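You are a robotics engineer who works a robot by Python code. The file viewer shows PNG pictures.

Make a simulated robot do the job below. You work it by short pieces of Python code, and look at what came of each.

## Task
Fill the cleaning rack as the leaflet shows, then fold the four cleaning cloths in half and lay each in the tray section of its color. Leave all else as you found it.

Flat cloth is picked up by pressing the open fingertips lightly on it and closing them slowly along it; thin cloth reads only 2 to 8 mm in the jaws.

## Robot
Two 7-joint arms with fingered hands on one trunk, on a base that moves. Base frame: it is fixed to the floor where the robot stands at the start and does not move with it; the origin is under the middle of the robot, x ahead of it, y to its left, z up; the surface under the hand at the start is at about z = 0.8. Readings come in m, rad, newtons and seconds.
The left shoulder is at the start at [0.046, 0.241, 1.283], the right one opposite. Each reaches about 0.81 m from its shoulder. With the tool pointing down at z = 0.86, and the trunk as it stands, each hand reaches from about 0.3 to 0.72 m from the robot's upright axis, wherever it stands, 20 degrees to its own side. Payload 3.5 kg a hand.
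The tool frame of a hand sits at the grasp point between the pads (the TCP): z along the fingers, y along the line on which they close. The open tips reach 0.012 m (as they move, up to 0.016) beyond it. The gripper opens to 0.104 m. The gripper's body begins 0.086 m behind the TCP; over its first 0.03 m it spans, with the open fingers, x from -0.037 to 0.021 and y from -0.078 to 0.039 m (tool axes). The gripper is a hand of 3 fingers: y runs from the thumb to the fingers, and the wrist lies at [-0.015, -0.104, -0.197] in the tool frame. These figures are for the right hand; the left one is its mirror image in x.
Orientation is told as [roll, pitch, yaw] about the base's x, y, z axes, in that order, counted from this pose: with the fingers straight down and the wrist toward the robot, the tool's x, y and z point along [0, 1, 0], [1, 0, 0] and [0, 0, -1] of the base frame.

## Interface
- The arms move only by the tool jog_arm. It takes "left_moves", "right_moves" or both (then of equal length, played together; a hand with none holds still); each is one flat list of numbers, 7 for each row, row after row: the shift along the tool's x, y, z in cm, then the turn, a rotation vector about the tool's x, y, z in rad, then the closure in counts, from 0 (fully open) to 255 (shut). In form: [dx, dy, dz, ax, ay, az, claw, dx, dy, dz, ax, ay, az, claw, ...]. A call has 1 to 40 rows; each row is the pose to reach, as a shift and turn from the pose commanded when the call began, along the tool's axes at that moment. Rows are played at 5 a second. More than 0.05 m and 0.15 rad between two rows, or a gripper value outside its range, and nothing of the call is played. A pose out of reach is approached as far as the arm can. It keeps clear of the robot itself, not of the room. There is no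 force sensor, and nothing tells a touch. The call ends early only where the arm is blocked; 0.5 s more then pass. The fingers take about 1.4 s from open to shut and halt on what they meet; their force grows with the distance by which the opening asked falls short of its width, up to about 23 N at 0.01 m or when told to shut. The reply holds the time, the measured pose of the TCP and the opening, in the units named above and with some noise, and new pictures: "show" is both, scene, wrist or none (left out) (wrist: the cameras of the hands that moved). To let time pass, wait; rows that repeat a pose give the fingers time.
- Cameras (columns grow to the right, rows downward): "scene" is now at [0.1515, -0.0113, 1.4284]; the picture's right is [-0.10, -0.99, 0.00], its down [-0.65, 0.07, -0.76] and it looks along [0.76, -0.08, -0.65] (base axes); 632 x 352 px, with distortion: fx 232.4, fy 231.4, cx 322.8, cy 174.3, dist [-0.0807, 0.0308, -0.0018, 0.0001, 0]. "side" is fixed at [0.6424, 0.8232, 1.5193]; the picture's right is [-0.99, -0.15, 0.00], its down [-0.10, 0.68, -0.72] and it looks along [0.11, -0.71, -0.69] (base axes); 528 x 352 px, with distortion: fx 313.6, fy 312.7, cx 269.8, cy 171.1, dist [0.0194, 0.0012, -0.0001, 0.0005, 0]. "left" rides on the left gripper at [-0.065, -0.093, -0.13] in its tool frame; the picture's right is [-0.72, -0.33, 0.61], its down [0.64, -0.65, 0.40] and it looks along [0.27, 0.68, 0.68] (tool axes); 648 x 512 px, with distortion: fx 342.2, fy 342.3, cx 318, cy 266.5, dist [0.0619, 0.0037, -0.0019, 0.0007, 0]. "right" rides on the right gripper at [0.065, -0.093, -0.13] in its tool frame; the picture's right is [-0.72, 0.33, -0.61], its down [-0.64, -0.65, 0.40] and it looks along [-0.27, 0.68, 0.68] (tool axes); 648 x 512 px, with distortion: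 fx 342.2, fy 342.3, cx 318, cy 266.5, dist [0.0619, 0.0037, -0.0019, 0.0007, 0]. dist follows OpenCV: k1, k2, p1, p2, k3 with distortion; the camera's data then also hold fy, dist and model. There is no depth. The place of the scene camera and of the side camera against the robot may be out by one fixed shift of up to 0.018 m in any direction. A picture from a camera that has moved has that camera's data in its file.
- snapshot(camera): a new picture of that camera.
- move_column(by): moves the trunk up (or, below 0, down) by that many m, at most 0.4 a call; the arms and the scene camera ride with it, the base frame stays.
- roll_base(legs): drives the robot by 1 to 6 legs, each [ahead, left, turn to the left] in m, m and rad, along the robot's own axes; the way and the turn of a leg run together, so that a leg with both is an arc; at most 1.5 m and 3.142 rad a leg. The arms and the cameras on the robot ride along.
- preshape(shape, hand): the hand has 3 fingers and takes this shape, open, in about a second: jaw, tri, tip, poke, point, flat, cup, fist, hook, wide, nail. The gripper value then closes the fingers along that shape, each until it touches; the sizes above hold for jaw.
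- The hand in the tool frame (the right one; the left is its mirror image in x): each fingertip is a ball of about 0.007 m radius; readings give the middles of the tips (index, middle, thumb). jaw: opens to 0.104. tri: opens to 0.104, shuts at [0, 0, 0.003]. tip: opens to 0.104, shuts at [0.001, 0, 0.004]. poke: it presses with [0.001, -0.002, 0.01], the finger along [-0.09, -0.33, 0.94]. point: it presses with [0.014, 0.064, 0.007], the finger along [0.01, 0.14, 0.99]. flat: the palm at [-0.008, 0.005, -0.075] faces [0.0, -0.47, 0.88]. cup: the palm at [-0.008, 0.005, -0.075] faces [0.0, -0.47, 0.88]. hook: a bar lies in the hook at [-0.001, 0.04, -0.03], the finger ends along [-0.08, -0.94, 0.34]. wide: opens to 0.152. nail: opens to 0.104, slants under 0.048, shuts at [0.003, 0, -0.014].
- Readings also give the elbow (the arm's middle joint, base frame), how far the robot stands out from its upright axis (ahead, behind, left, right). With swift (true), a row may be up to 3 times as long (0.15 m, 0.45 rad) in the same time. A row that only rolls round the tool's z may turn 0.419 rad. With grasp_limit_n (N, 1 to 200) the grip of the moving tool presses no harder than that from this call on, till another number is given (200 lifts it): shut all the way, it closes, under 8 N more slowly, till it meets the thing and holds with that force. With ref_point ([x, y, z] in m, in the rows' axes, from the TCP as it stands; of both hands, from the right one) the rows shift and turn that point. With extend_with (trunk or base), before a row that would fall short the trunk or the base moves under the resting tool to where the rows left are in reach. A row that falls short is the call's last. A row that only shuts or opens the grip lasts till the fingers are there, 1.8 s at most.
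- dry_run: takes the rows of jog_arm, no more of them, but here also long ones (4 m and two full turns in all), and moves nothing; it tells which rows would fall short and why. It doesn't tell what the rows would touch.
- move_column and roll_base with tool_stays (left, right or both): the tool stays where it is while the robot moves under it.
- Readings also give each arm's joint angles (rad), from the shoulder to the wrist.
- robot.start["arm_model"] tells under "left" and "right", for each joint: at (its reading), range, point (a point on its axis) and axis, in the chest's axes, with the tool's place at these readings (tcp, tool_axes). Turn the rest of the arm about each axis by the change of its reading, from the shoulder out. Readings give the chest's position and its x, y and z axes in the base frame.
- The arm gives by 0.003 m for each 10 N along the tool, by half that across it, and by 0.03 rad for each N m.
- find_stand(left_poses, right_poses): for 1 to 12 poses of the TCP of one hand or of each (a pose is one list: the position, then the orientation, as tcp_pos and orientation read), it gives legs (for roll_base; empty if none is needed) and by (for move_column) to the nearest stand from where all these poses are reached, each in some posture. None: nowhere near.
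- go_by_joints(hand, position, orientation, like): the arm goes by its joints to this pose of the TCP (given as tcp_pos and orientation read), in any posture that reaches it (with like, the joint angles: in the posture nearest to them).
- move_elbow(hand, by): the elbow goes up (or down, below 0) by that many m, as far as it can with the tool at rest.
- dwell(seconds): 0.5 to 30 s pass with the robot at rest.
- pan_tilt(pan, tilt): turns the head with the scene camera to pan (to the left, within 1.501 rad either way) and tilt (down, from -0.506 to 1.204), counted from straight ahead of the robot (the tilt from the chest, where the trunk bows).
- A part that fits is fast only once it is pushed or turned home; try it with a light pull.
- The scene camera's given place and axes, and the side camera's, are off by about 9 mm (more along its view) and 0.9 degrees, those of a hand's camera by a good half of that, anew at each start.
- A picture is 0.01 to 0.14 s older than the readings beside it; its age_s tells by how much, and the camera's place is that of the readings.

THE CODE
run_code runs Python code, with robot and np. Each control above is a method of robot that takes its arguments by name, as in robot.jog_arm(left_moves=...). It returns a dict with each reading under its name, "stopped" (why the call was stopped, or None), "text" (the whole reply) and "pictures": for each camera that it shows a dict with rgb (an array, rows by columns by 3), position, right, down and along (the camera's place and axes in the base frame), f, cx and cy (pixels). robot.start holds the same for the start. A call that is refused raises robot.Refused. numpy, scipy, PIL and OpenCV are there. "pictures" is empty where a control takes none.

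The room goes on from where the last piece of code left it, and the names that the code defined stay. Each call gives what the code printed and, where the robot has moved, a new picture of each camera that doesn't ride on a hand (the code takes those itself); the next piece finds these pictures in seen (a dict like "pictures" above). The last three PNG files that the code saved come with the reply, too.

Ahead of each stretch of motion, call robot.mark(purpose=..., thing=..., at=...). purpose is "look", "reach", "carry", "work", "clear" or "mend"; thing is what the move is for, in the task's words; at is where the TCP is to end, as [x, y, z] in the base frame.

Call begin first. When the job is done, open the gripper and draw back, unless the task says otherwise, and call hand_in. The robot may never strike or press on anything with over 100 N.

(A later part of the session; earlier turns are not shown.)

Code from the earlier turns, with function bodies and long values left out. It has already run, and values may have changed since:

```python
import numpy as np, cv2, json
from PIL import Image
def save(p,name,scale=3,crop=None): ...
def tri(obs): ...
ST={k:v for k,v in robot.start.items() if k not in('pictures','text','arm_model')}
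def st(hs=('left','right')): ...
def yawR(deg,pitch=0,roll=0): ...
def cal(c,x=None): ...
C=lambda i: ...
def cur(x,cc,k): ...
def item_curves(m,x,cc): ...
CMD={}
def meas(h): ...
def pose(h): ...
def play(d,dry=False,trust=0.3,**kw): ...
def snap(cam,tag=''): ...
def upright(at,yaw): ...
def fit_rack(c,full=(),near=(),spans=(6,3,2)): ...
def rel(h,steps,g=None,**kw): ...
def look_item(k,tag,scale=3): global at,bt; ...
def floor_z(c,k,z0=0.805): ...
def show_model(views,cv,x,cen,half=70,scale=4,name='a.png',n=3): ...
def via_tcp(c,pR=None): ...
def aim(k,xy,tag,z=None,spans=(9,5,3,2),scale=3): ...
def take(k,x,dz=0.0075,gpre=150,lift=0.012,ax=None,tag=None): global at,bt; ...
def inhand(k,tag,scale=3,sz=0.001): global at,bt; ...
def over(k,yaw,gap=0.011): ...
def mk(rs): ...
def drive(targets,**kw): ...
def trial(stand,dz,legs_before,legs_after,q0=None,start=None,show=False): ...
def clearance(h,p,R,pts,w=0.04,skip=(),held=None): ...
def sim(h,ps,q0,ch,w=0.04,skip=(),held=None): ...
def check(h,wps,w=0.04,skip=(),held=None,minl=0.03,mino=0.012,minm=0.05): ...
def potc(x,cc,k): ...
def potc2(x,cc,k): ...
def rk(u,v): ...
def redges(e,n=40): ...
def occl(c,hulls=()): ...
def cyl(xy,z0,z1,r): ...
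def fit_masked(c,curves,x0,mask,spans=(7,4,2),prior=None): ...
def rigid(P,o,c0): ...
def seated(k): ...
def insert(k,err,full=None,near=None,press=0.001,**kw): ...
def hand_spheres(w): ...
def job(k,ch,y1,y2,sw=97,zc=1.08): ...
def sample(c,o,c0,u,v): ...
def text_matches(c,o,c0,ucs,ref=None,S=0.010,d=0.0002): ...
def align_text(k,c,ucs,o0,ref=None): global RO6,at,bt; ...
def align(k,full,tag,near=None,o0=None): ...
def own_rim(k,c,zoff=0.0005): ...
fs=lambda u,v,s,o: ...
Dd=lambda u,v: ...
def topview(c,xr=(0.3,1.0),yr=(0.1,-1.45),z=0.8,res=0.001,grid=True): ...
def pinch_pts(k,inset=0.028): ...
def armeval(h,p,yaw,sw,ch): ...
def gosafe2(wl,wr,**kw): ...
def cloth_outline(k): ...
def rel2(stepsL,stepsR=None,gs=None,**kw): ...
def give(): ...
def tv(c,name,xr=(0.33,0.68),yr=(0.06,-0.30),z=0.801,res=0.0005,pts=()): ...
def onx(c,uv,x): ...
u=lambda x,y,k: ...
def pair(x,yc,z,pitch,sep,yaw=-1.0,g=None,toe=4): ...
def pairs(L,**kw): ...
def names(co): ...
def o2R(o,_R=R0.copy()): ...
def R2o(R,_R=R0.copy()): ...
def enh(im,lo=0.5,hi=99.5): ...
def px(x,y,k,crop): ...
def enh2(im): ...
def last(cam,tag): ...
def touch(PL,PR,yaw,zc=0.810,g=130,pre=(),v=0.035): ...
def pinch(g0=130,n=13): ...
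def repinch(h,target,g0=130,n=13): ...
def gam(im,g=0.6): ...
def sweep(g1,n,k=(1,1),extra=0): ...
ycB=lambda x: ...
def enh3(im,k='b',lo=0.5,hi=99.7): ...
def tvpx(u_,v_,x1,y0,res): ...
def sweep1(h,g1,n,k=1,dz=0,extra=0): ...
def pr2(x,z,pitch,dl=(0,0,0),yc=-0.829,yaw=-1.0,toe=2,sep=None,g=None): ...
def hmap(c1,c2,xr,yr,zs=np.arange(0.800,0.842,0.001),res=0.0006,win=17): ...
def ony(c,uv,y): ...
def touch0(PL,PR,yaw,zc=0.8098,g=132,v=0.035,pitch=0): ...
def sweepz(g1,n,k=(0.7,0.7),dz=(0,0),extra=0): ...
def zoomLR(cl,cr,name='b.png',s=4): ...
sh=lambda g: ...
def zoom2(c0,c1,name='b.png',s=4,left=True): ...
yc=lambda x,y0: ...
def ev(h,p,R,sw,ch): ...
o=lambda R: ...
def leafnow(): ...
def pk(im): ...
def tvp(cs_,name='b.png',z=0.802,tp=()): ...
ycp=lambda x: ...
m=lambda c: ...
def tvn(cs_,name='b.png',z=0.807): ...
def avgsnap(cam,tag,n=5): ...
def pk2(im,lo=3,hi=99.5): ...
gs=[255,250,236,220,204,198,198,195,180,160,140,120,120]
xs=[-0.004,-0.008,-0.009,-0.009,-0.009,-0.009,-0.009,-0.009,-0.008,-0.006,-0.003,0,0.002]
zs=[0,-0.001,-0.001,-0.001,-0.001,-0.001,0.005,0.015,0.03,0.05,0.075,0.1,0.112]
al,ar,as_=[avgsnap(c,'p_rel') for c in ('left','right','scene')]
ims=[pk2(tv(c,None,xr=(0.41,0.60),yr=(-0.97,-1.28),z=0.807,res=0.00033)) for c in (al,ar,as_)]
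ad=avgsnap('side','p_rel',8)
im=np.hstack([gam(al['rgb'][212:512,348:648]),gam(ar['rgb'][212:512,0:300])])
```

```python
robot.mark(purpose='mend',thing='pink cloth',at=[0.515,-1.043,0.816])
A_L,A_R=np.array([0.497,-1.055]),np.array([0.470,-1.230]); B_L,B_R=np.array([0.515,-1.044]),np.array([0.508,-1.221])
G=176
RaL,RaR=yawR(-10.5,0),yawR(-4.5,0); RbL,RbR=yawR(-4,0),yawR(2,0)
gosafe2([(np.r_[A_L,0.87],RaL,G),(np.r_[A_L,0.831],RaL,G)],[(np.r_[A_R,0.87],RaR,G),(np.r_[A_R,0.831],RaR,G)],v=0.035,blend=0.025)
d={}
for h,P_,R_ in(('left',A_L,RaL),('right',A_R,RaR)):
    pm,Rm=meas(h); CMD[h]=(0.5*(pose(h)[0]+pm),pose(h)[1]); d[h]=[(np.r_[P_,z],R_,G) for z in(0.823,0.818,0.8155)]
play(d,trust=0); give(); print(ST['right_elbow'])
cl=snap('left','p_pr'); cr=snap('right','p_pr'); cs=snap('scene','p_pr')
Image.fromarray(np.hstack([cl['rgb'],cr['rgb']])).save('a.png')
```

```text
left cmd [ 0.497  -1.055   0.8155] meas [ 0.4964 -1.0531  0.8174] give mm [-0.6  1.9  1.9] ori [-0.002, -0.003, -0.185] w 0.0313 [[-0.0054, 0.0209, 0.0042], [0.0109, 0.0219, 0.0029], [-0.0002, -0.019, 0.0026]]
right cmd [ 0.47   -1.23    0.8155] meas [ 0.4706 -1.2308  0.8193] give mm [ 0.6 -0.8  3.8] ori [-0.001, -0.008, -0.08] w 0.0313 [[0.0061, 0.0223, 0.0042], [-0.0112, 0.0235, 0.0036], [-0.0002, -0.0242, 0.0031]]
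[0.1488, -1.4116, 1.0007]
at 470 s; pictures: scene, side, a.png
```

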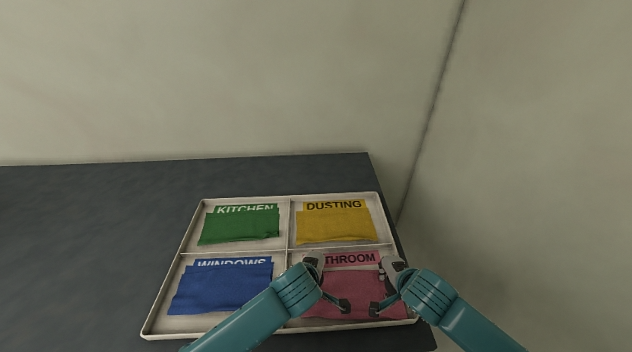

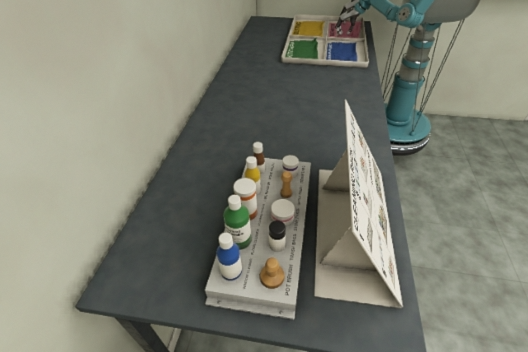

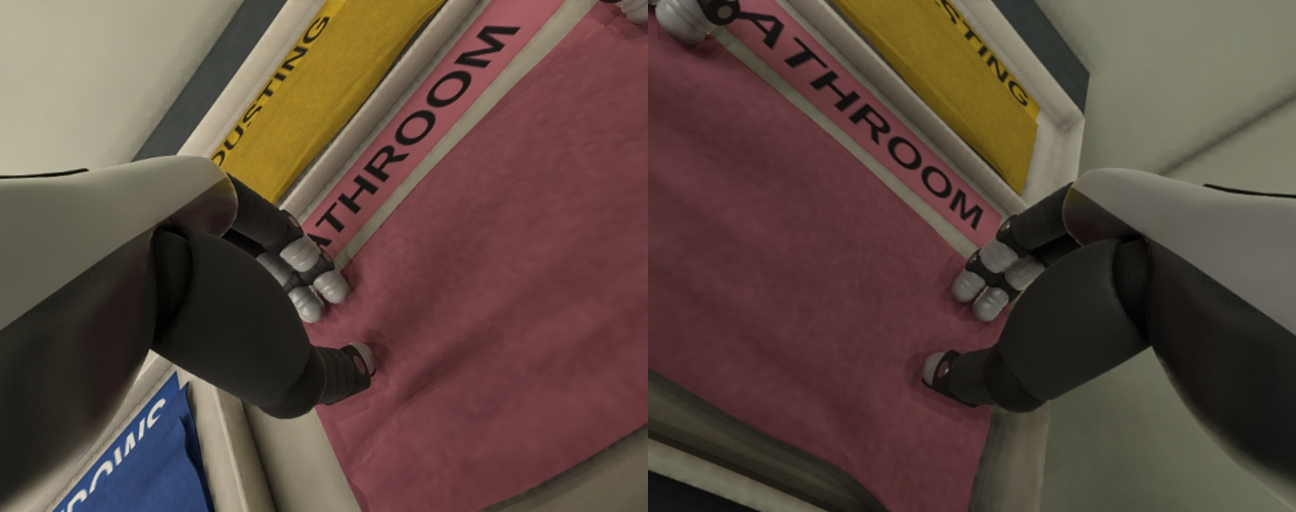

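```python
robot.mark(purpose='mend',thing='pink cloth',at=[0.515,-1.044,0.816])
gosafe2([(np.r_[B_L,0.8155],RbL,G)],[(np.r_[B_R,0.8163],RbR,G)],v=0.006,w=0.03,blend=0.0); give()
cl=snap('left','p_dr'); cr=snap('right','p_dr'); cs=snap('scene','p_dr')
Image.fromarray(np.hstack([cl['rgb'],cr['rgb']])).save('a.png'); tvn((cl,cr,cs))
```

```text
left cmd [ 0.5145 -1.044   0.8159] meas [ 0.5135 -1.044   0.8167] give mm [-1.   0.   0.8] ori [-0.004, -0.006, -0.073] w 0.032 [[-0.0063, 0.0232, 0.0043], [0.0105, 0.0243, 0.004], [-0.0005, -0.0238, 0.0033]]
right cmd [ 0.5081 -1.2208  0.8168] meas [ 0.5085 -1.2204  0.8181] give mm [0.3 0.4 1.3] ori [0.004, 0.0, 0.033] w 0.0333 [[0.0067, 0.0237, 0.003], [-0.0112, 0.0235, 0.0036], [-0.0002, -0.0242, 0.0031]]
at 472 s; pictures: scene, side, a.png, b.png
```

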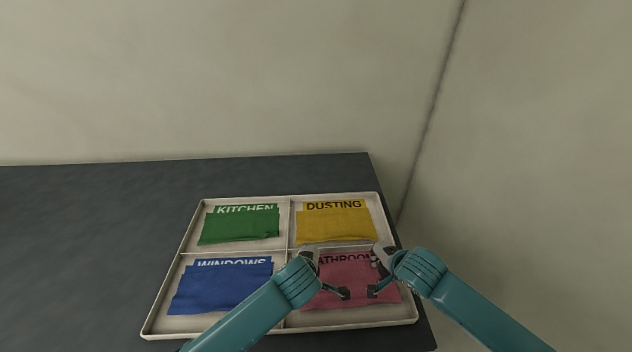

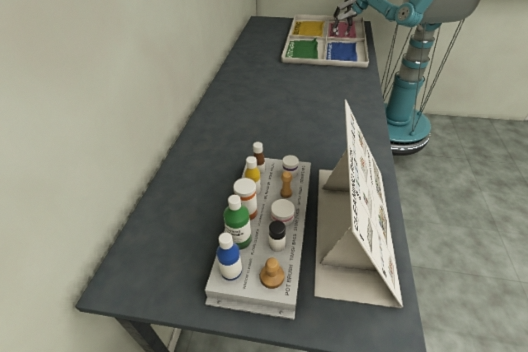

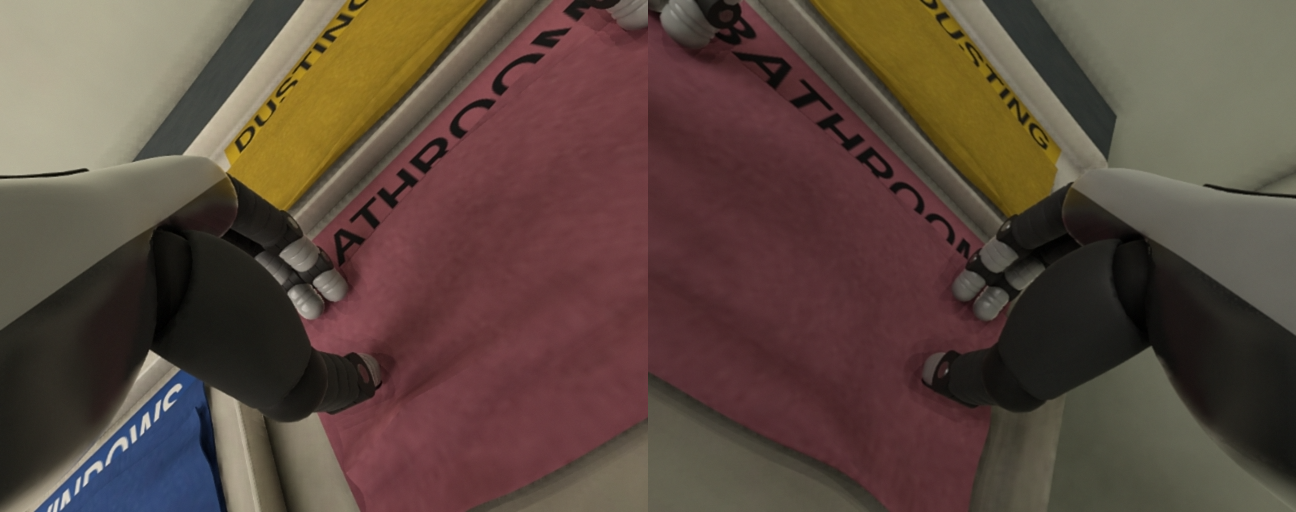

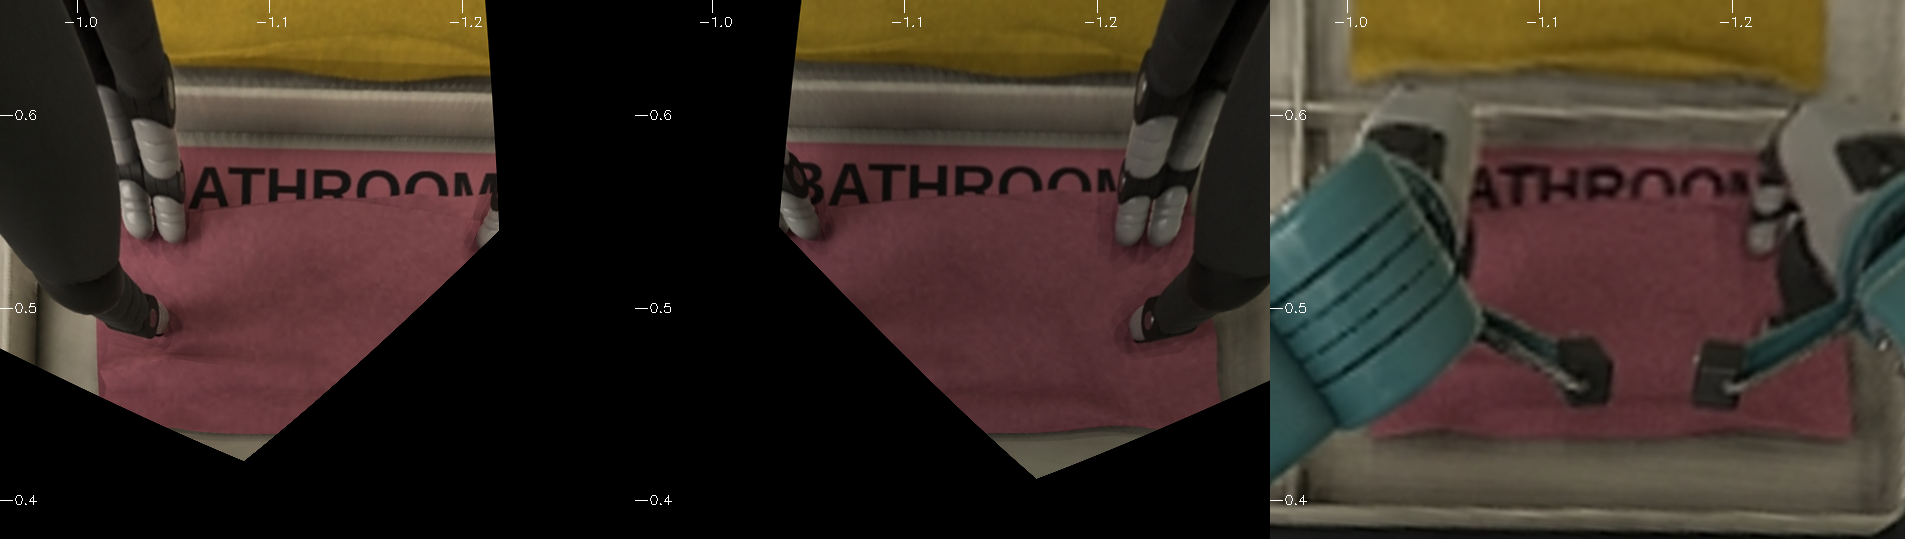

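```python
robot.mark(purpose='clear',thing='pink cloth',at=[0.53,-1.03,0.99])
pL,RL_=pose('left'); pR,RR_=pose('right')
rowsL=[];rowsR=[]
for z,g,t in zip((0.006,0.018,0.04,0.07,0.105,0.14,0.165,0.175),(176,176,160,125,85,45,10,0),(0,0,0.05,0.25,0.5,0.75,0.93,1)):
    rowsL.append((pL+[0.02*t,0.012*t,z],RL_,g)); rowsR.append((pR+[0.02*t,0,z],RR_,g))
d={'left':rowsL,'right':rowsR}
if play(d,dry=True)['text'].startswith('every row'):
    play(d); st()
    al,ar,as_=[avgsnap(c,'p_fin') for c in ('left','right','scene')]
    Image.fromarray(np.hstack([al['rgb'],ar['rgb']])).save('a.png')
    Image.fromarray(np.hstack([gam(tv(c,None,xr=(0.37,0.85),yr=(-0.65,-1.31),z=0.807,res=0.0007)) for c in (al,ar)])).save('b.png')
    save(as_,'c.png',5,crop=(120,160,450,352))
```

```text
every row is in reach
left fingertips at the last pose, as now bent (base frame): [[0.557, -1.038, 0.986], [0.559, -1.022, 0.986], [0.511, -1.029, 0.987]]
right fingertips at the last pose, as now bent (base frame): [[0.552, -1.214, 0.989], [0.551, -1.231, 0.988], [0.504, -1.222, 0.989]]
left [0.5348, -1.0308, 0.9902] [0.001, 0.0, -0.07] w 0.094 elb [0.3143, -0.7989, 1.0462] q [0.716, 0.103, -0.86, 1.913, 0.094, -1.798, 0.829]
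right [0.5276, -1.2193, 0.9907] [0.006, 0.002, 0.033] w 0.0947 elb [0.2601, -1.4118, 1.035] q [0.511, 0.457, -0.518, 2.183, 0.298, -1.738, 0.661]
base [0.0725, -1.0489, 0.003] chest [0.1005, -1.0482, 1.2781] [0.9971, 0.0026, -0.0766] t 474.2
at 475 s; pictures: scene, side, a.png, b.png, c.png
```

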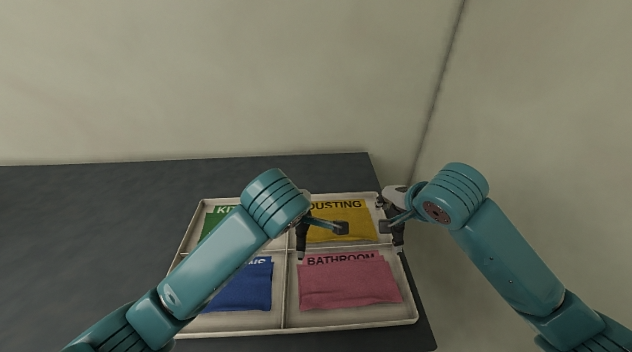

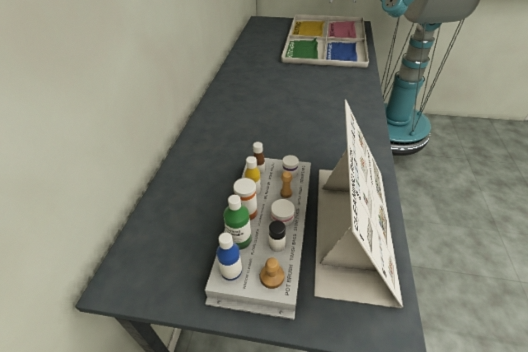

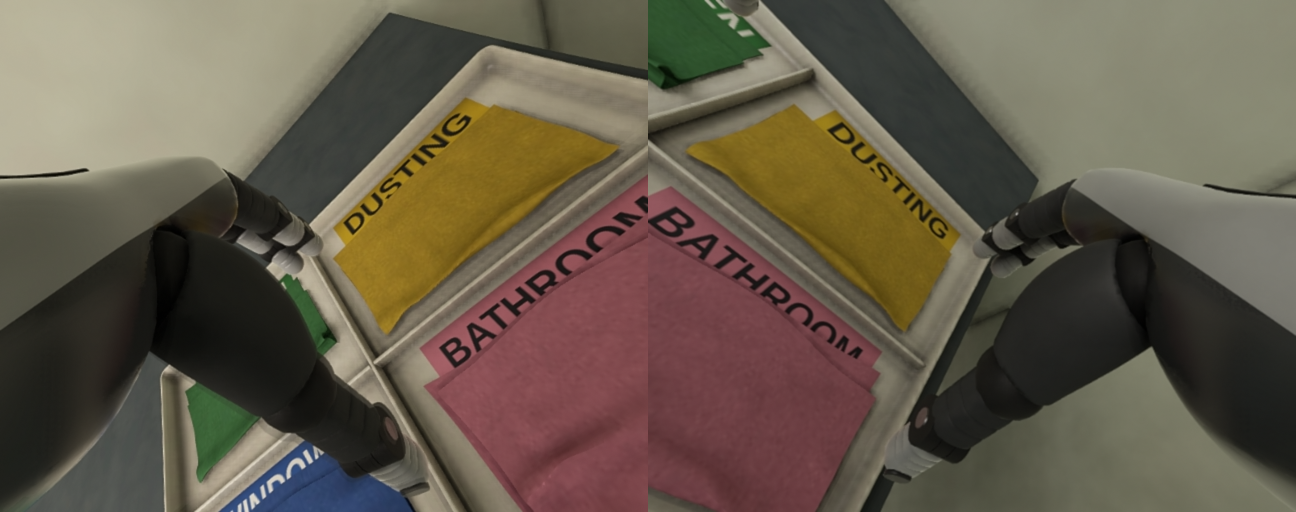

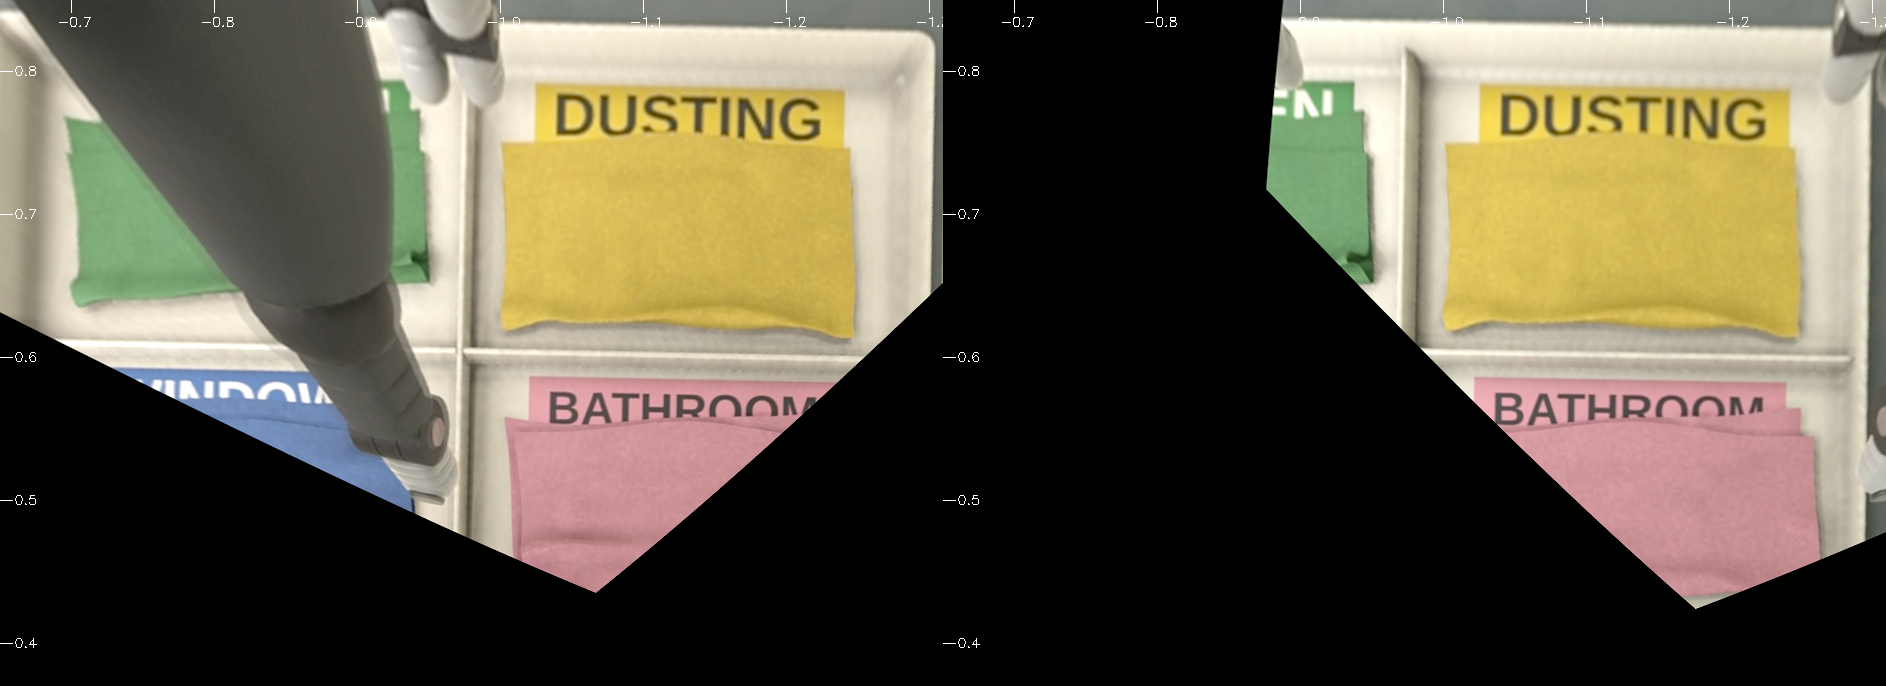

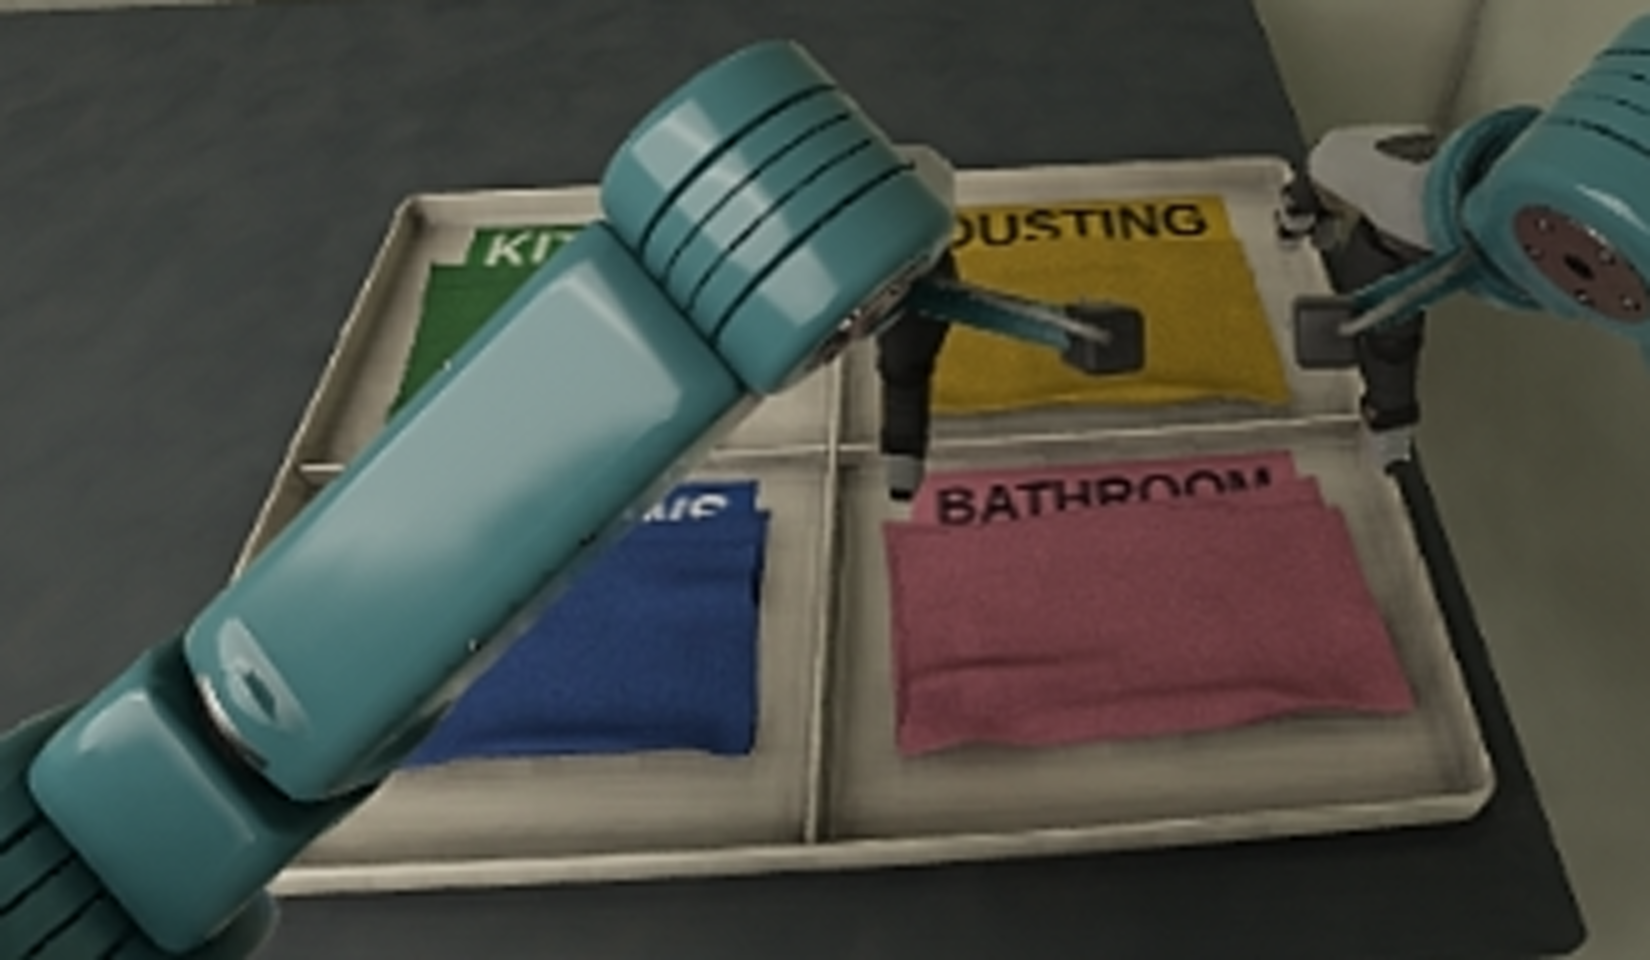

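```python
ad=avgsnap('side','fin',8); s0=robot.start['pictures']['side']['rgb']
a=cv2.resize(s0[85:325,190:420],None,fx=4,fy=4,interpolation=cv2.INTER_CUBIC); b=cv2.resize(ad['rgb'][85:325,190:420],None,fx=4,fy=4,interpolation=cv2.INTER_CUBIC)
Image.fromarray(np.hstack([a,b])).save('a.png')
a=cv2.resize(s0[5:75,270:385],None,fx=8,fy=8,interpolation=cv2.INTER_CUBIC); b=cv2.resize(ad['rgb'][5:75,270:385],None,fx=8,fy=8,interpolation=cv2.INTER_CUBIC)
Image.fromarray(np.hstack([a,b])).save('b.png')
def yk(im):
    g=im[...,0].astype(float)+im[...,1]; m=(im[...,0].astype(int)-im[...,2])>50; g=cv2.GaussianBlur(g,(0,0),1.5); l,h=np.percentile(g[m],[8,92]); g=np.clip((g-l)/(h-l)*200+30,0,255).astype(np.uint8); o=np.dstack([g,g,g]); o[~m]=im[~m]; return o
Image.fromarray(np.hstack([yk(tv(c,None,xr=(0.59,0.80),yr=(-0.97,-1.28),z=0.807,res=0.00033)) for c in (al,ar)])).save('c.png')
g0=last('side','g_rel')['rgb']; df=np.abs(cv2.GaussianBlur(ad['rgb'].astype(float),(0,0),1)-cv2.GaussianBlur(g0.astype(float),(0,0),1)).sum(2)
print('rack/leaflet change since the green cloth: max',df[155:315,205:400].max().round(1))
```

```text
rack/leaflet change since the green cloth: max 234.9
at 475 s; pictures: a.png, b.png, c.png
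```

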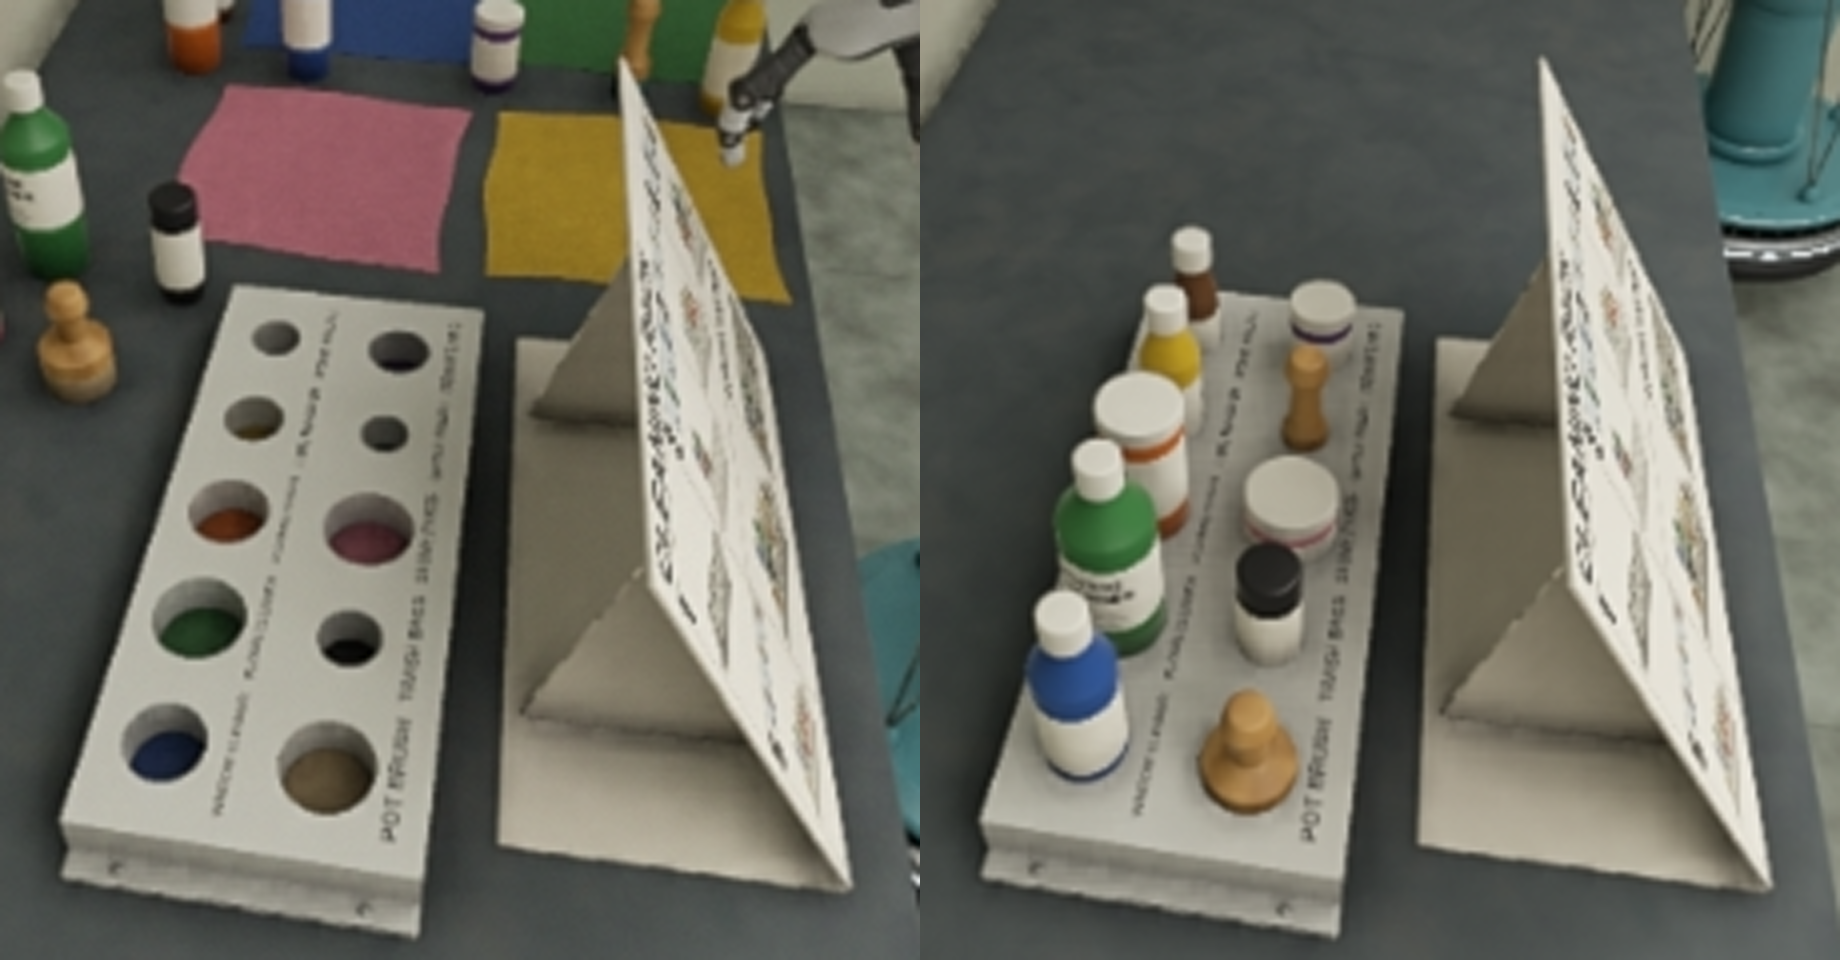

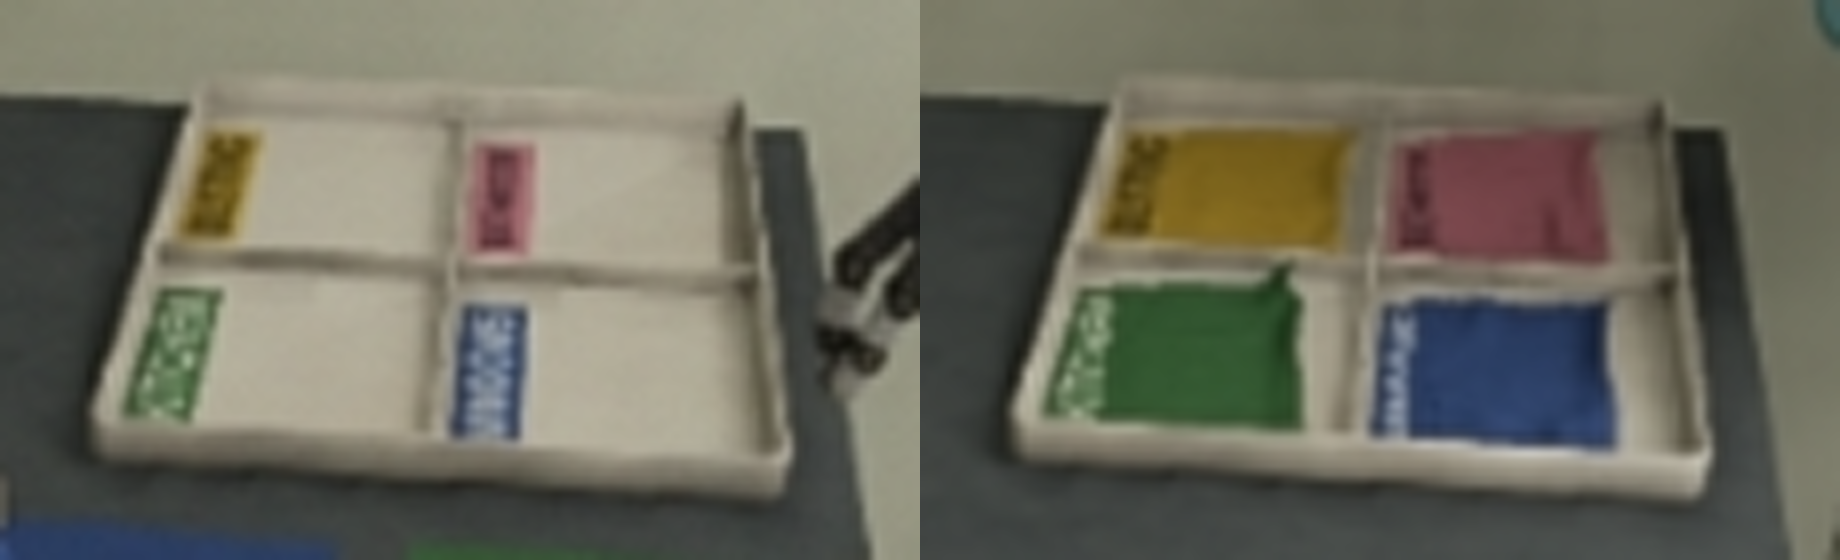

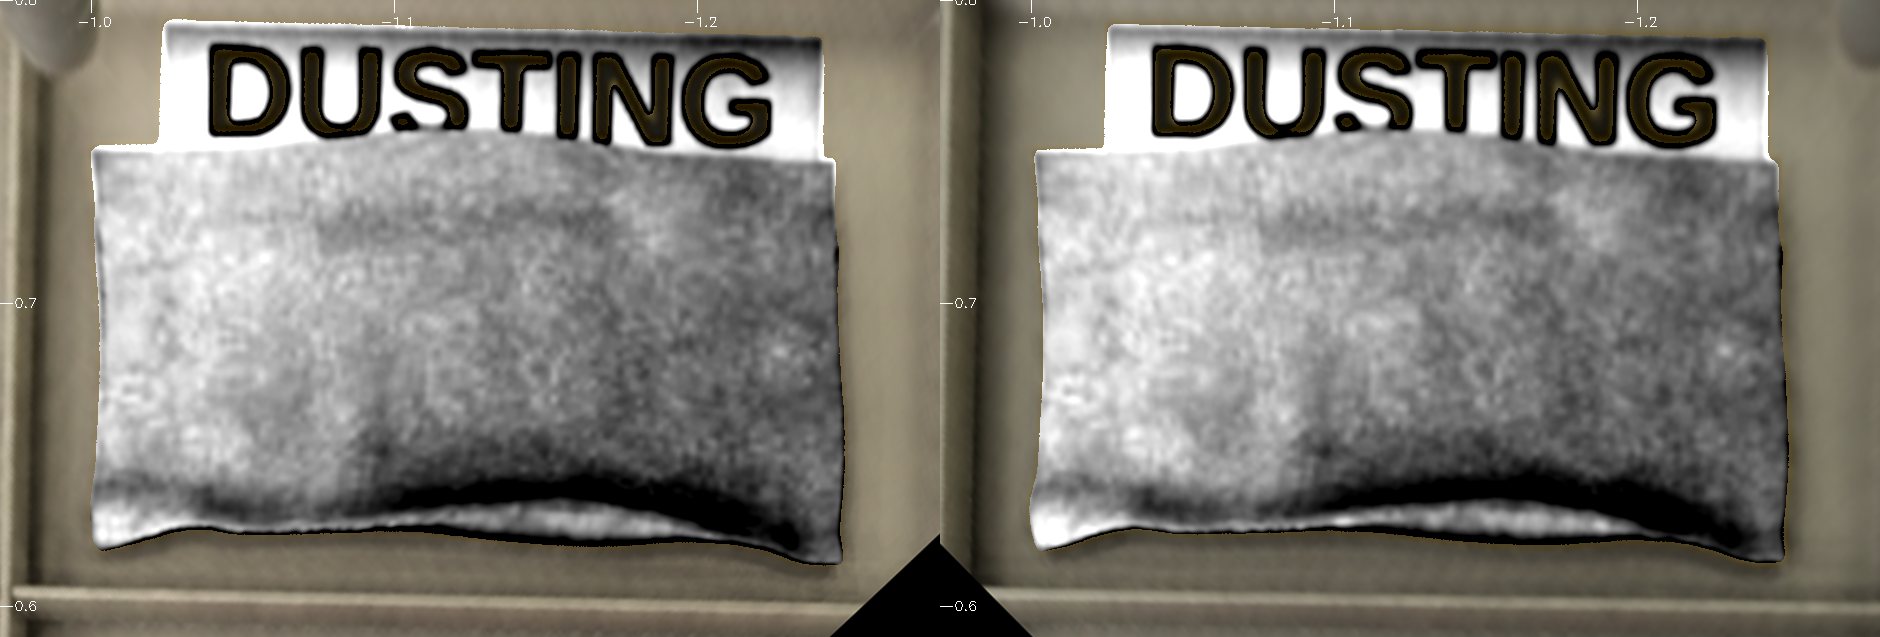

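```python
print('diff without the robot',df[165:315,205:392].max().round(1))
cg=last('right','g_rel2'); csg=last('scene','p_dr')
save(gam(ad['rgb']),'a.png',30,crop=(300,28,330,52))
im=np.hstack([gam(al['rgb'][300:380,280:360]),gam(ar['rgb'][30:110,0:80])]); save(im,'b.png',10)
save(gam(csg['rgb']),'c.png',24,crop=(250,215,295,248))
for y in(-0.91,-0.93,-0.95): print(y,ony(cal(ad),(315.4,37.9),y))
print([ (n,tri([(cal(ad),(315.4,37.9)),(cal(cg),uv)])) for n,uv in (('edge peak',(246,408.5)),('edge mid',(244,425)),('inner',(203,395)))])
```

```text
diff without the robot 6.2
-0.91 [ 0.6598 -0.91    0.8348]
-0.93 [ 0.66  -0.93   0.827]
-0.95 [ 0.6601 -0.95    0.8192]
[('edge peak', (array([ 0.6622, -0.9453,  0.8226]), [np.float64(0.002573142434931496), np.float64(0.002573142434931737)])), ('edge mid', (array([ 0.659 , -0.9532,  0.8172]), [np.float64(0.001344874579130598), np.float64(0.0013448745791304715)])), ('inner', (array([ 0.6558, -0.913 ,  0.8311]), [np.float64(0.004602175622783484), np.float64(0.004602175622783335)]))]
at 475 s; pictures: a.png, b.png, c.png
```

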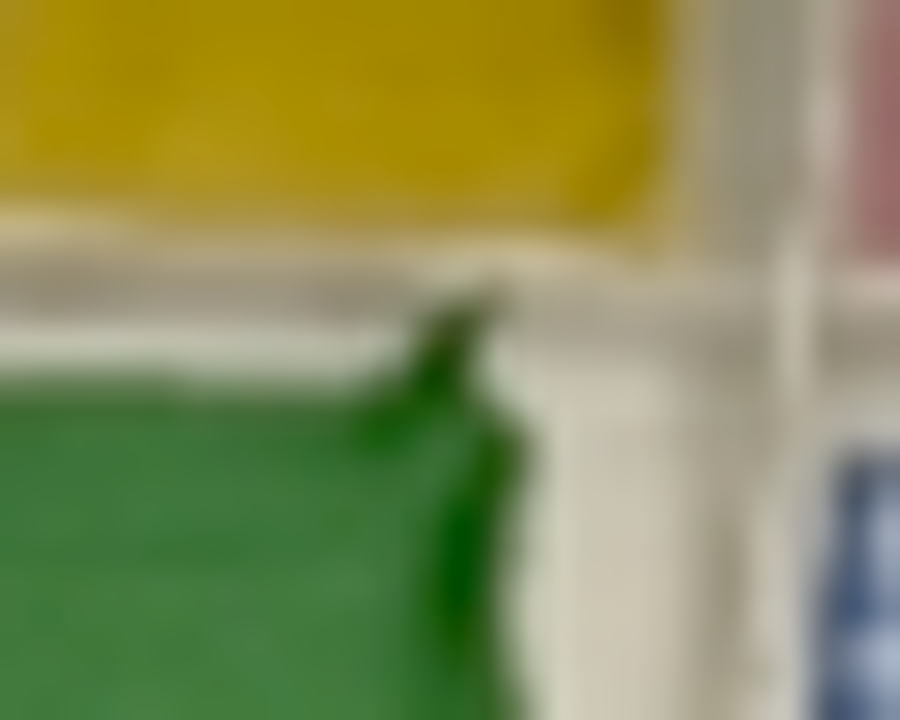

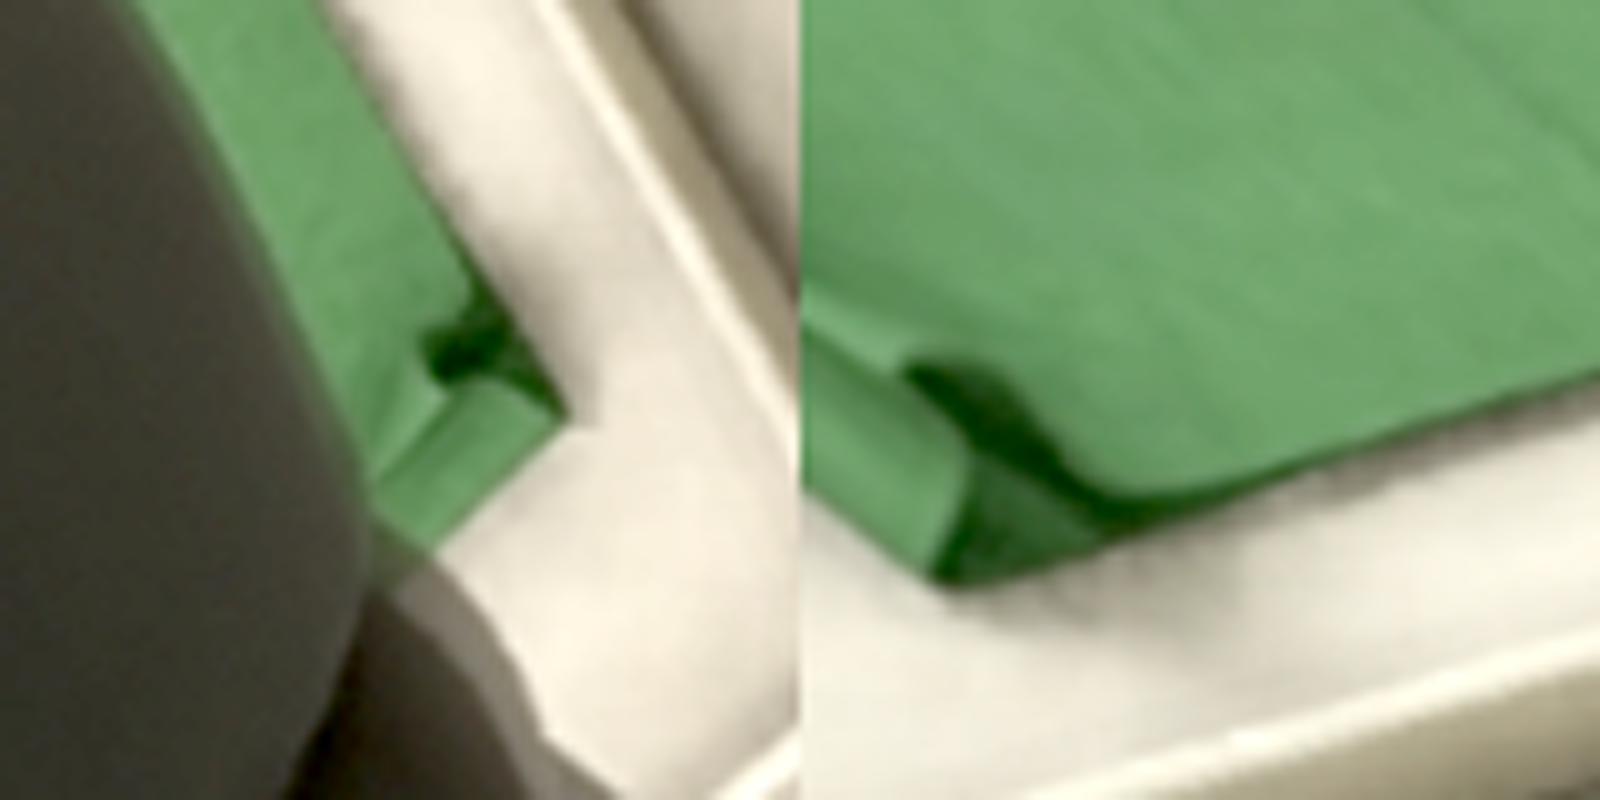

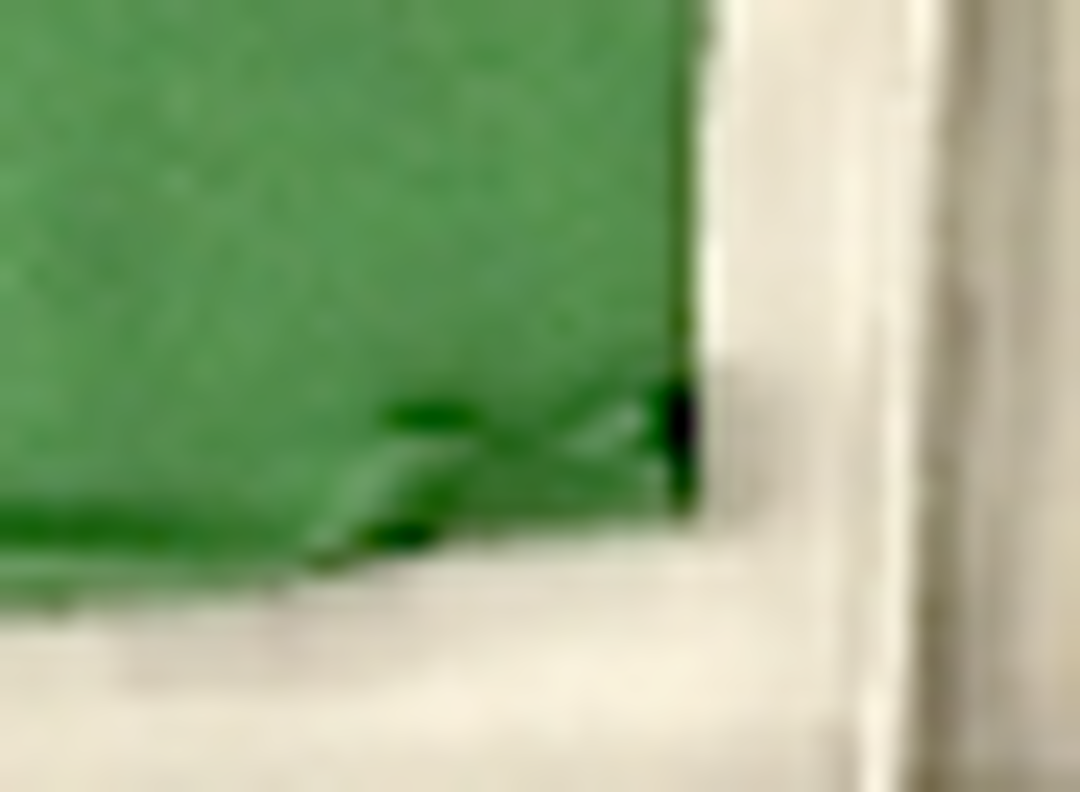

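Request:
hand_in()

```text
Handed in.
```

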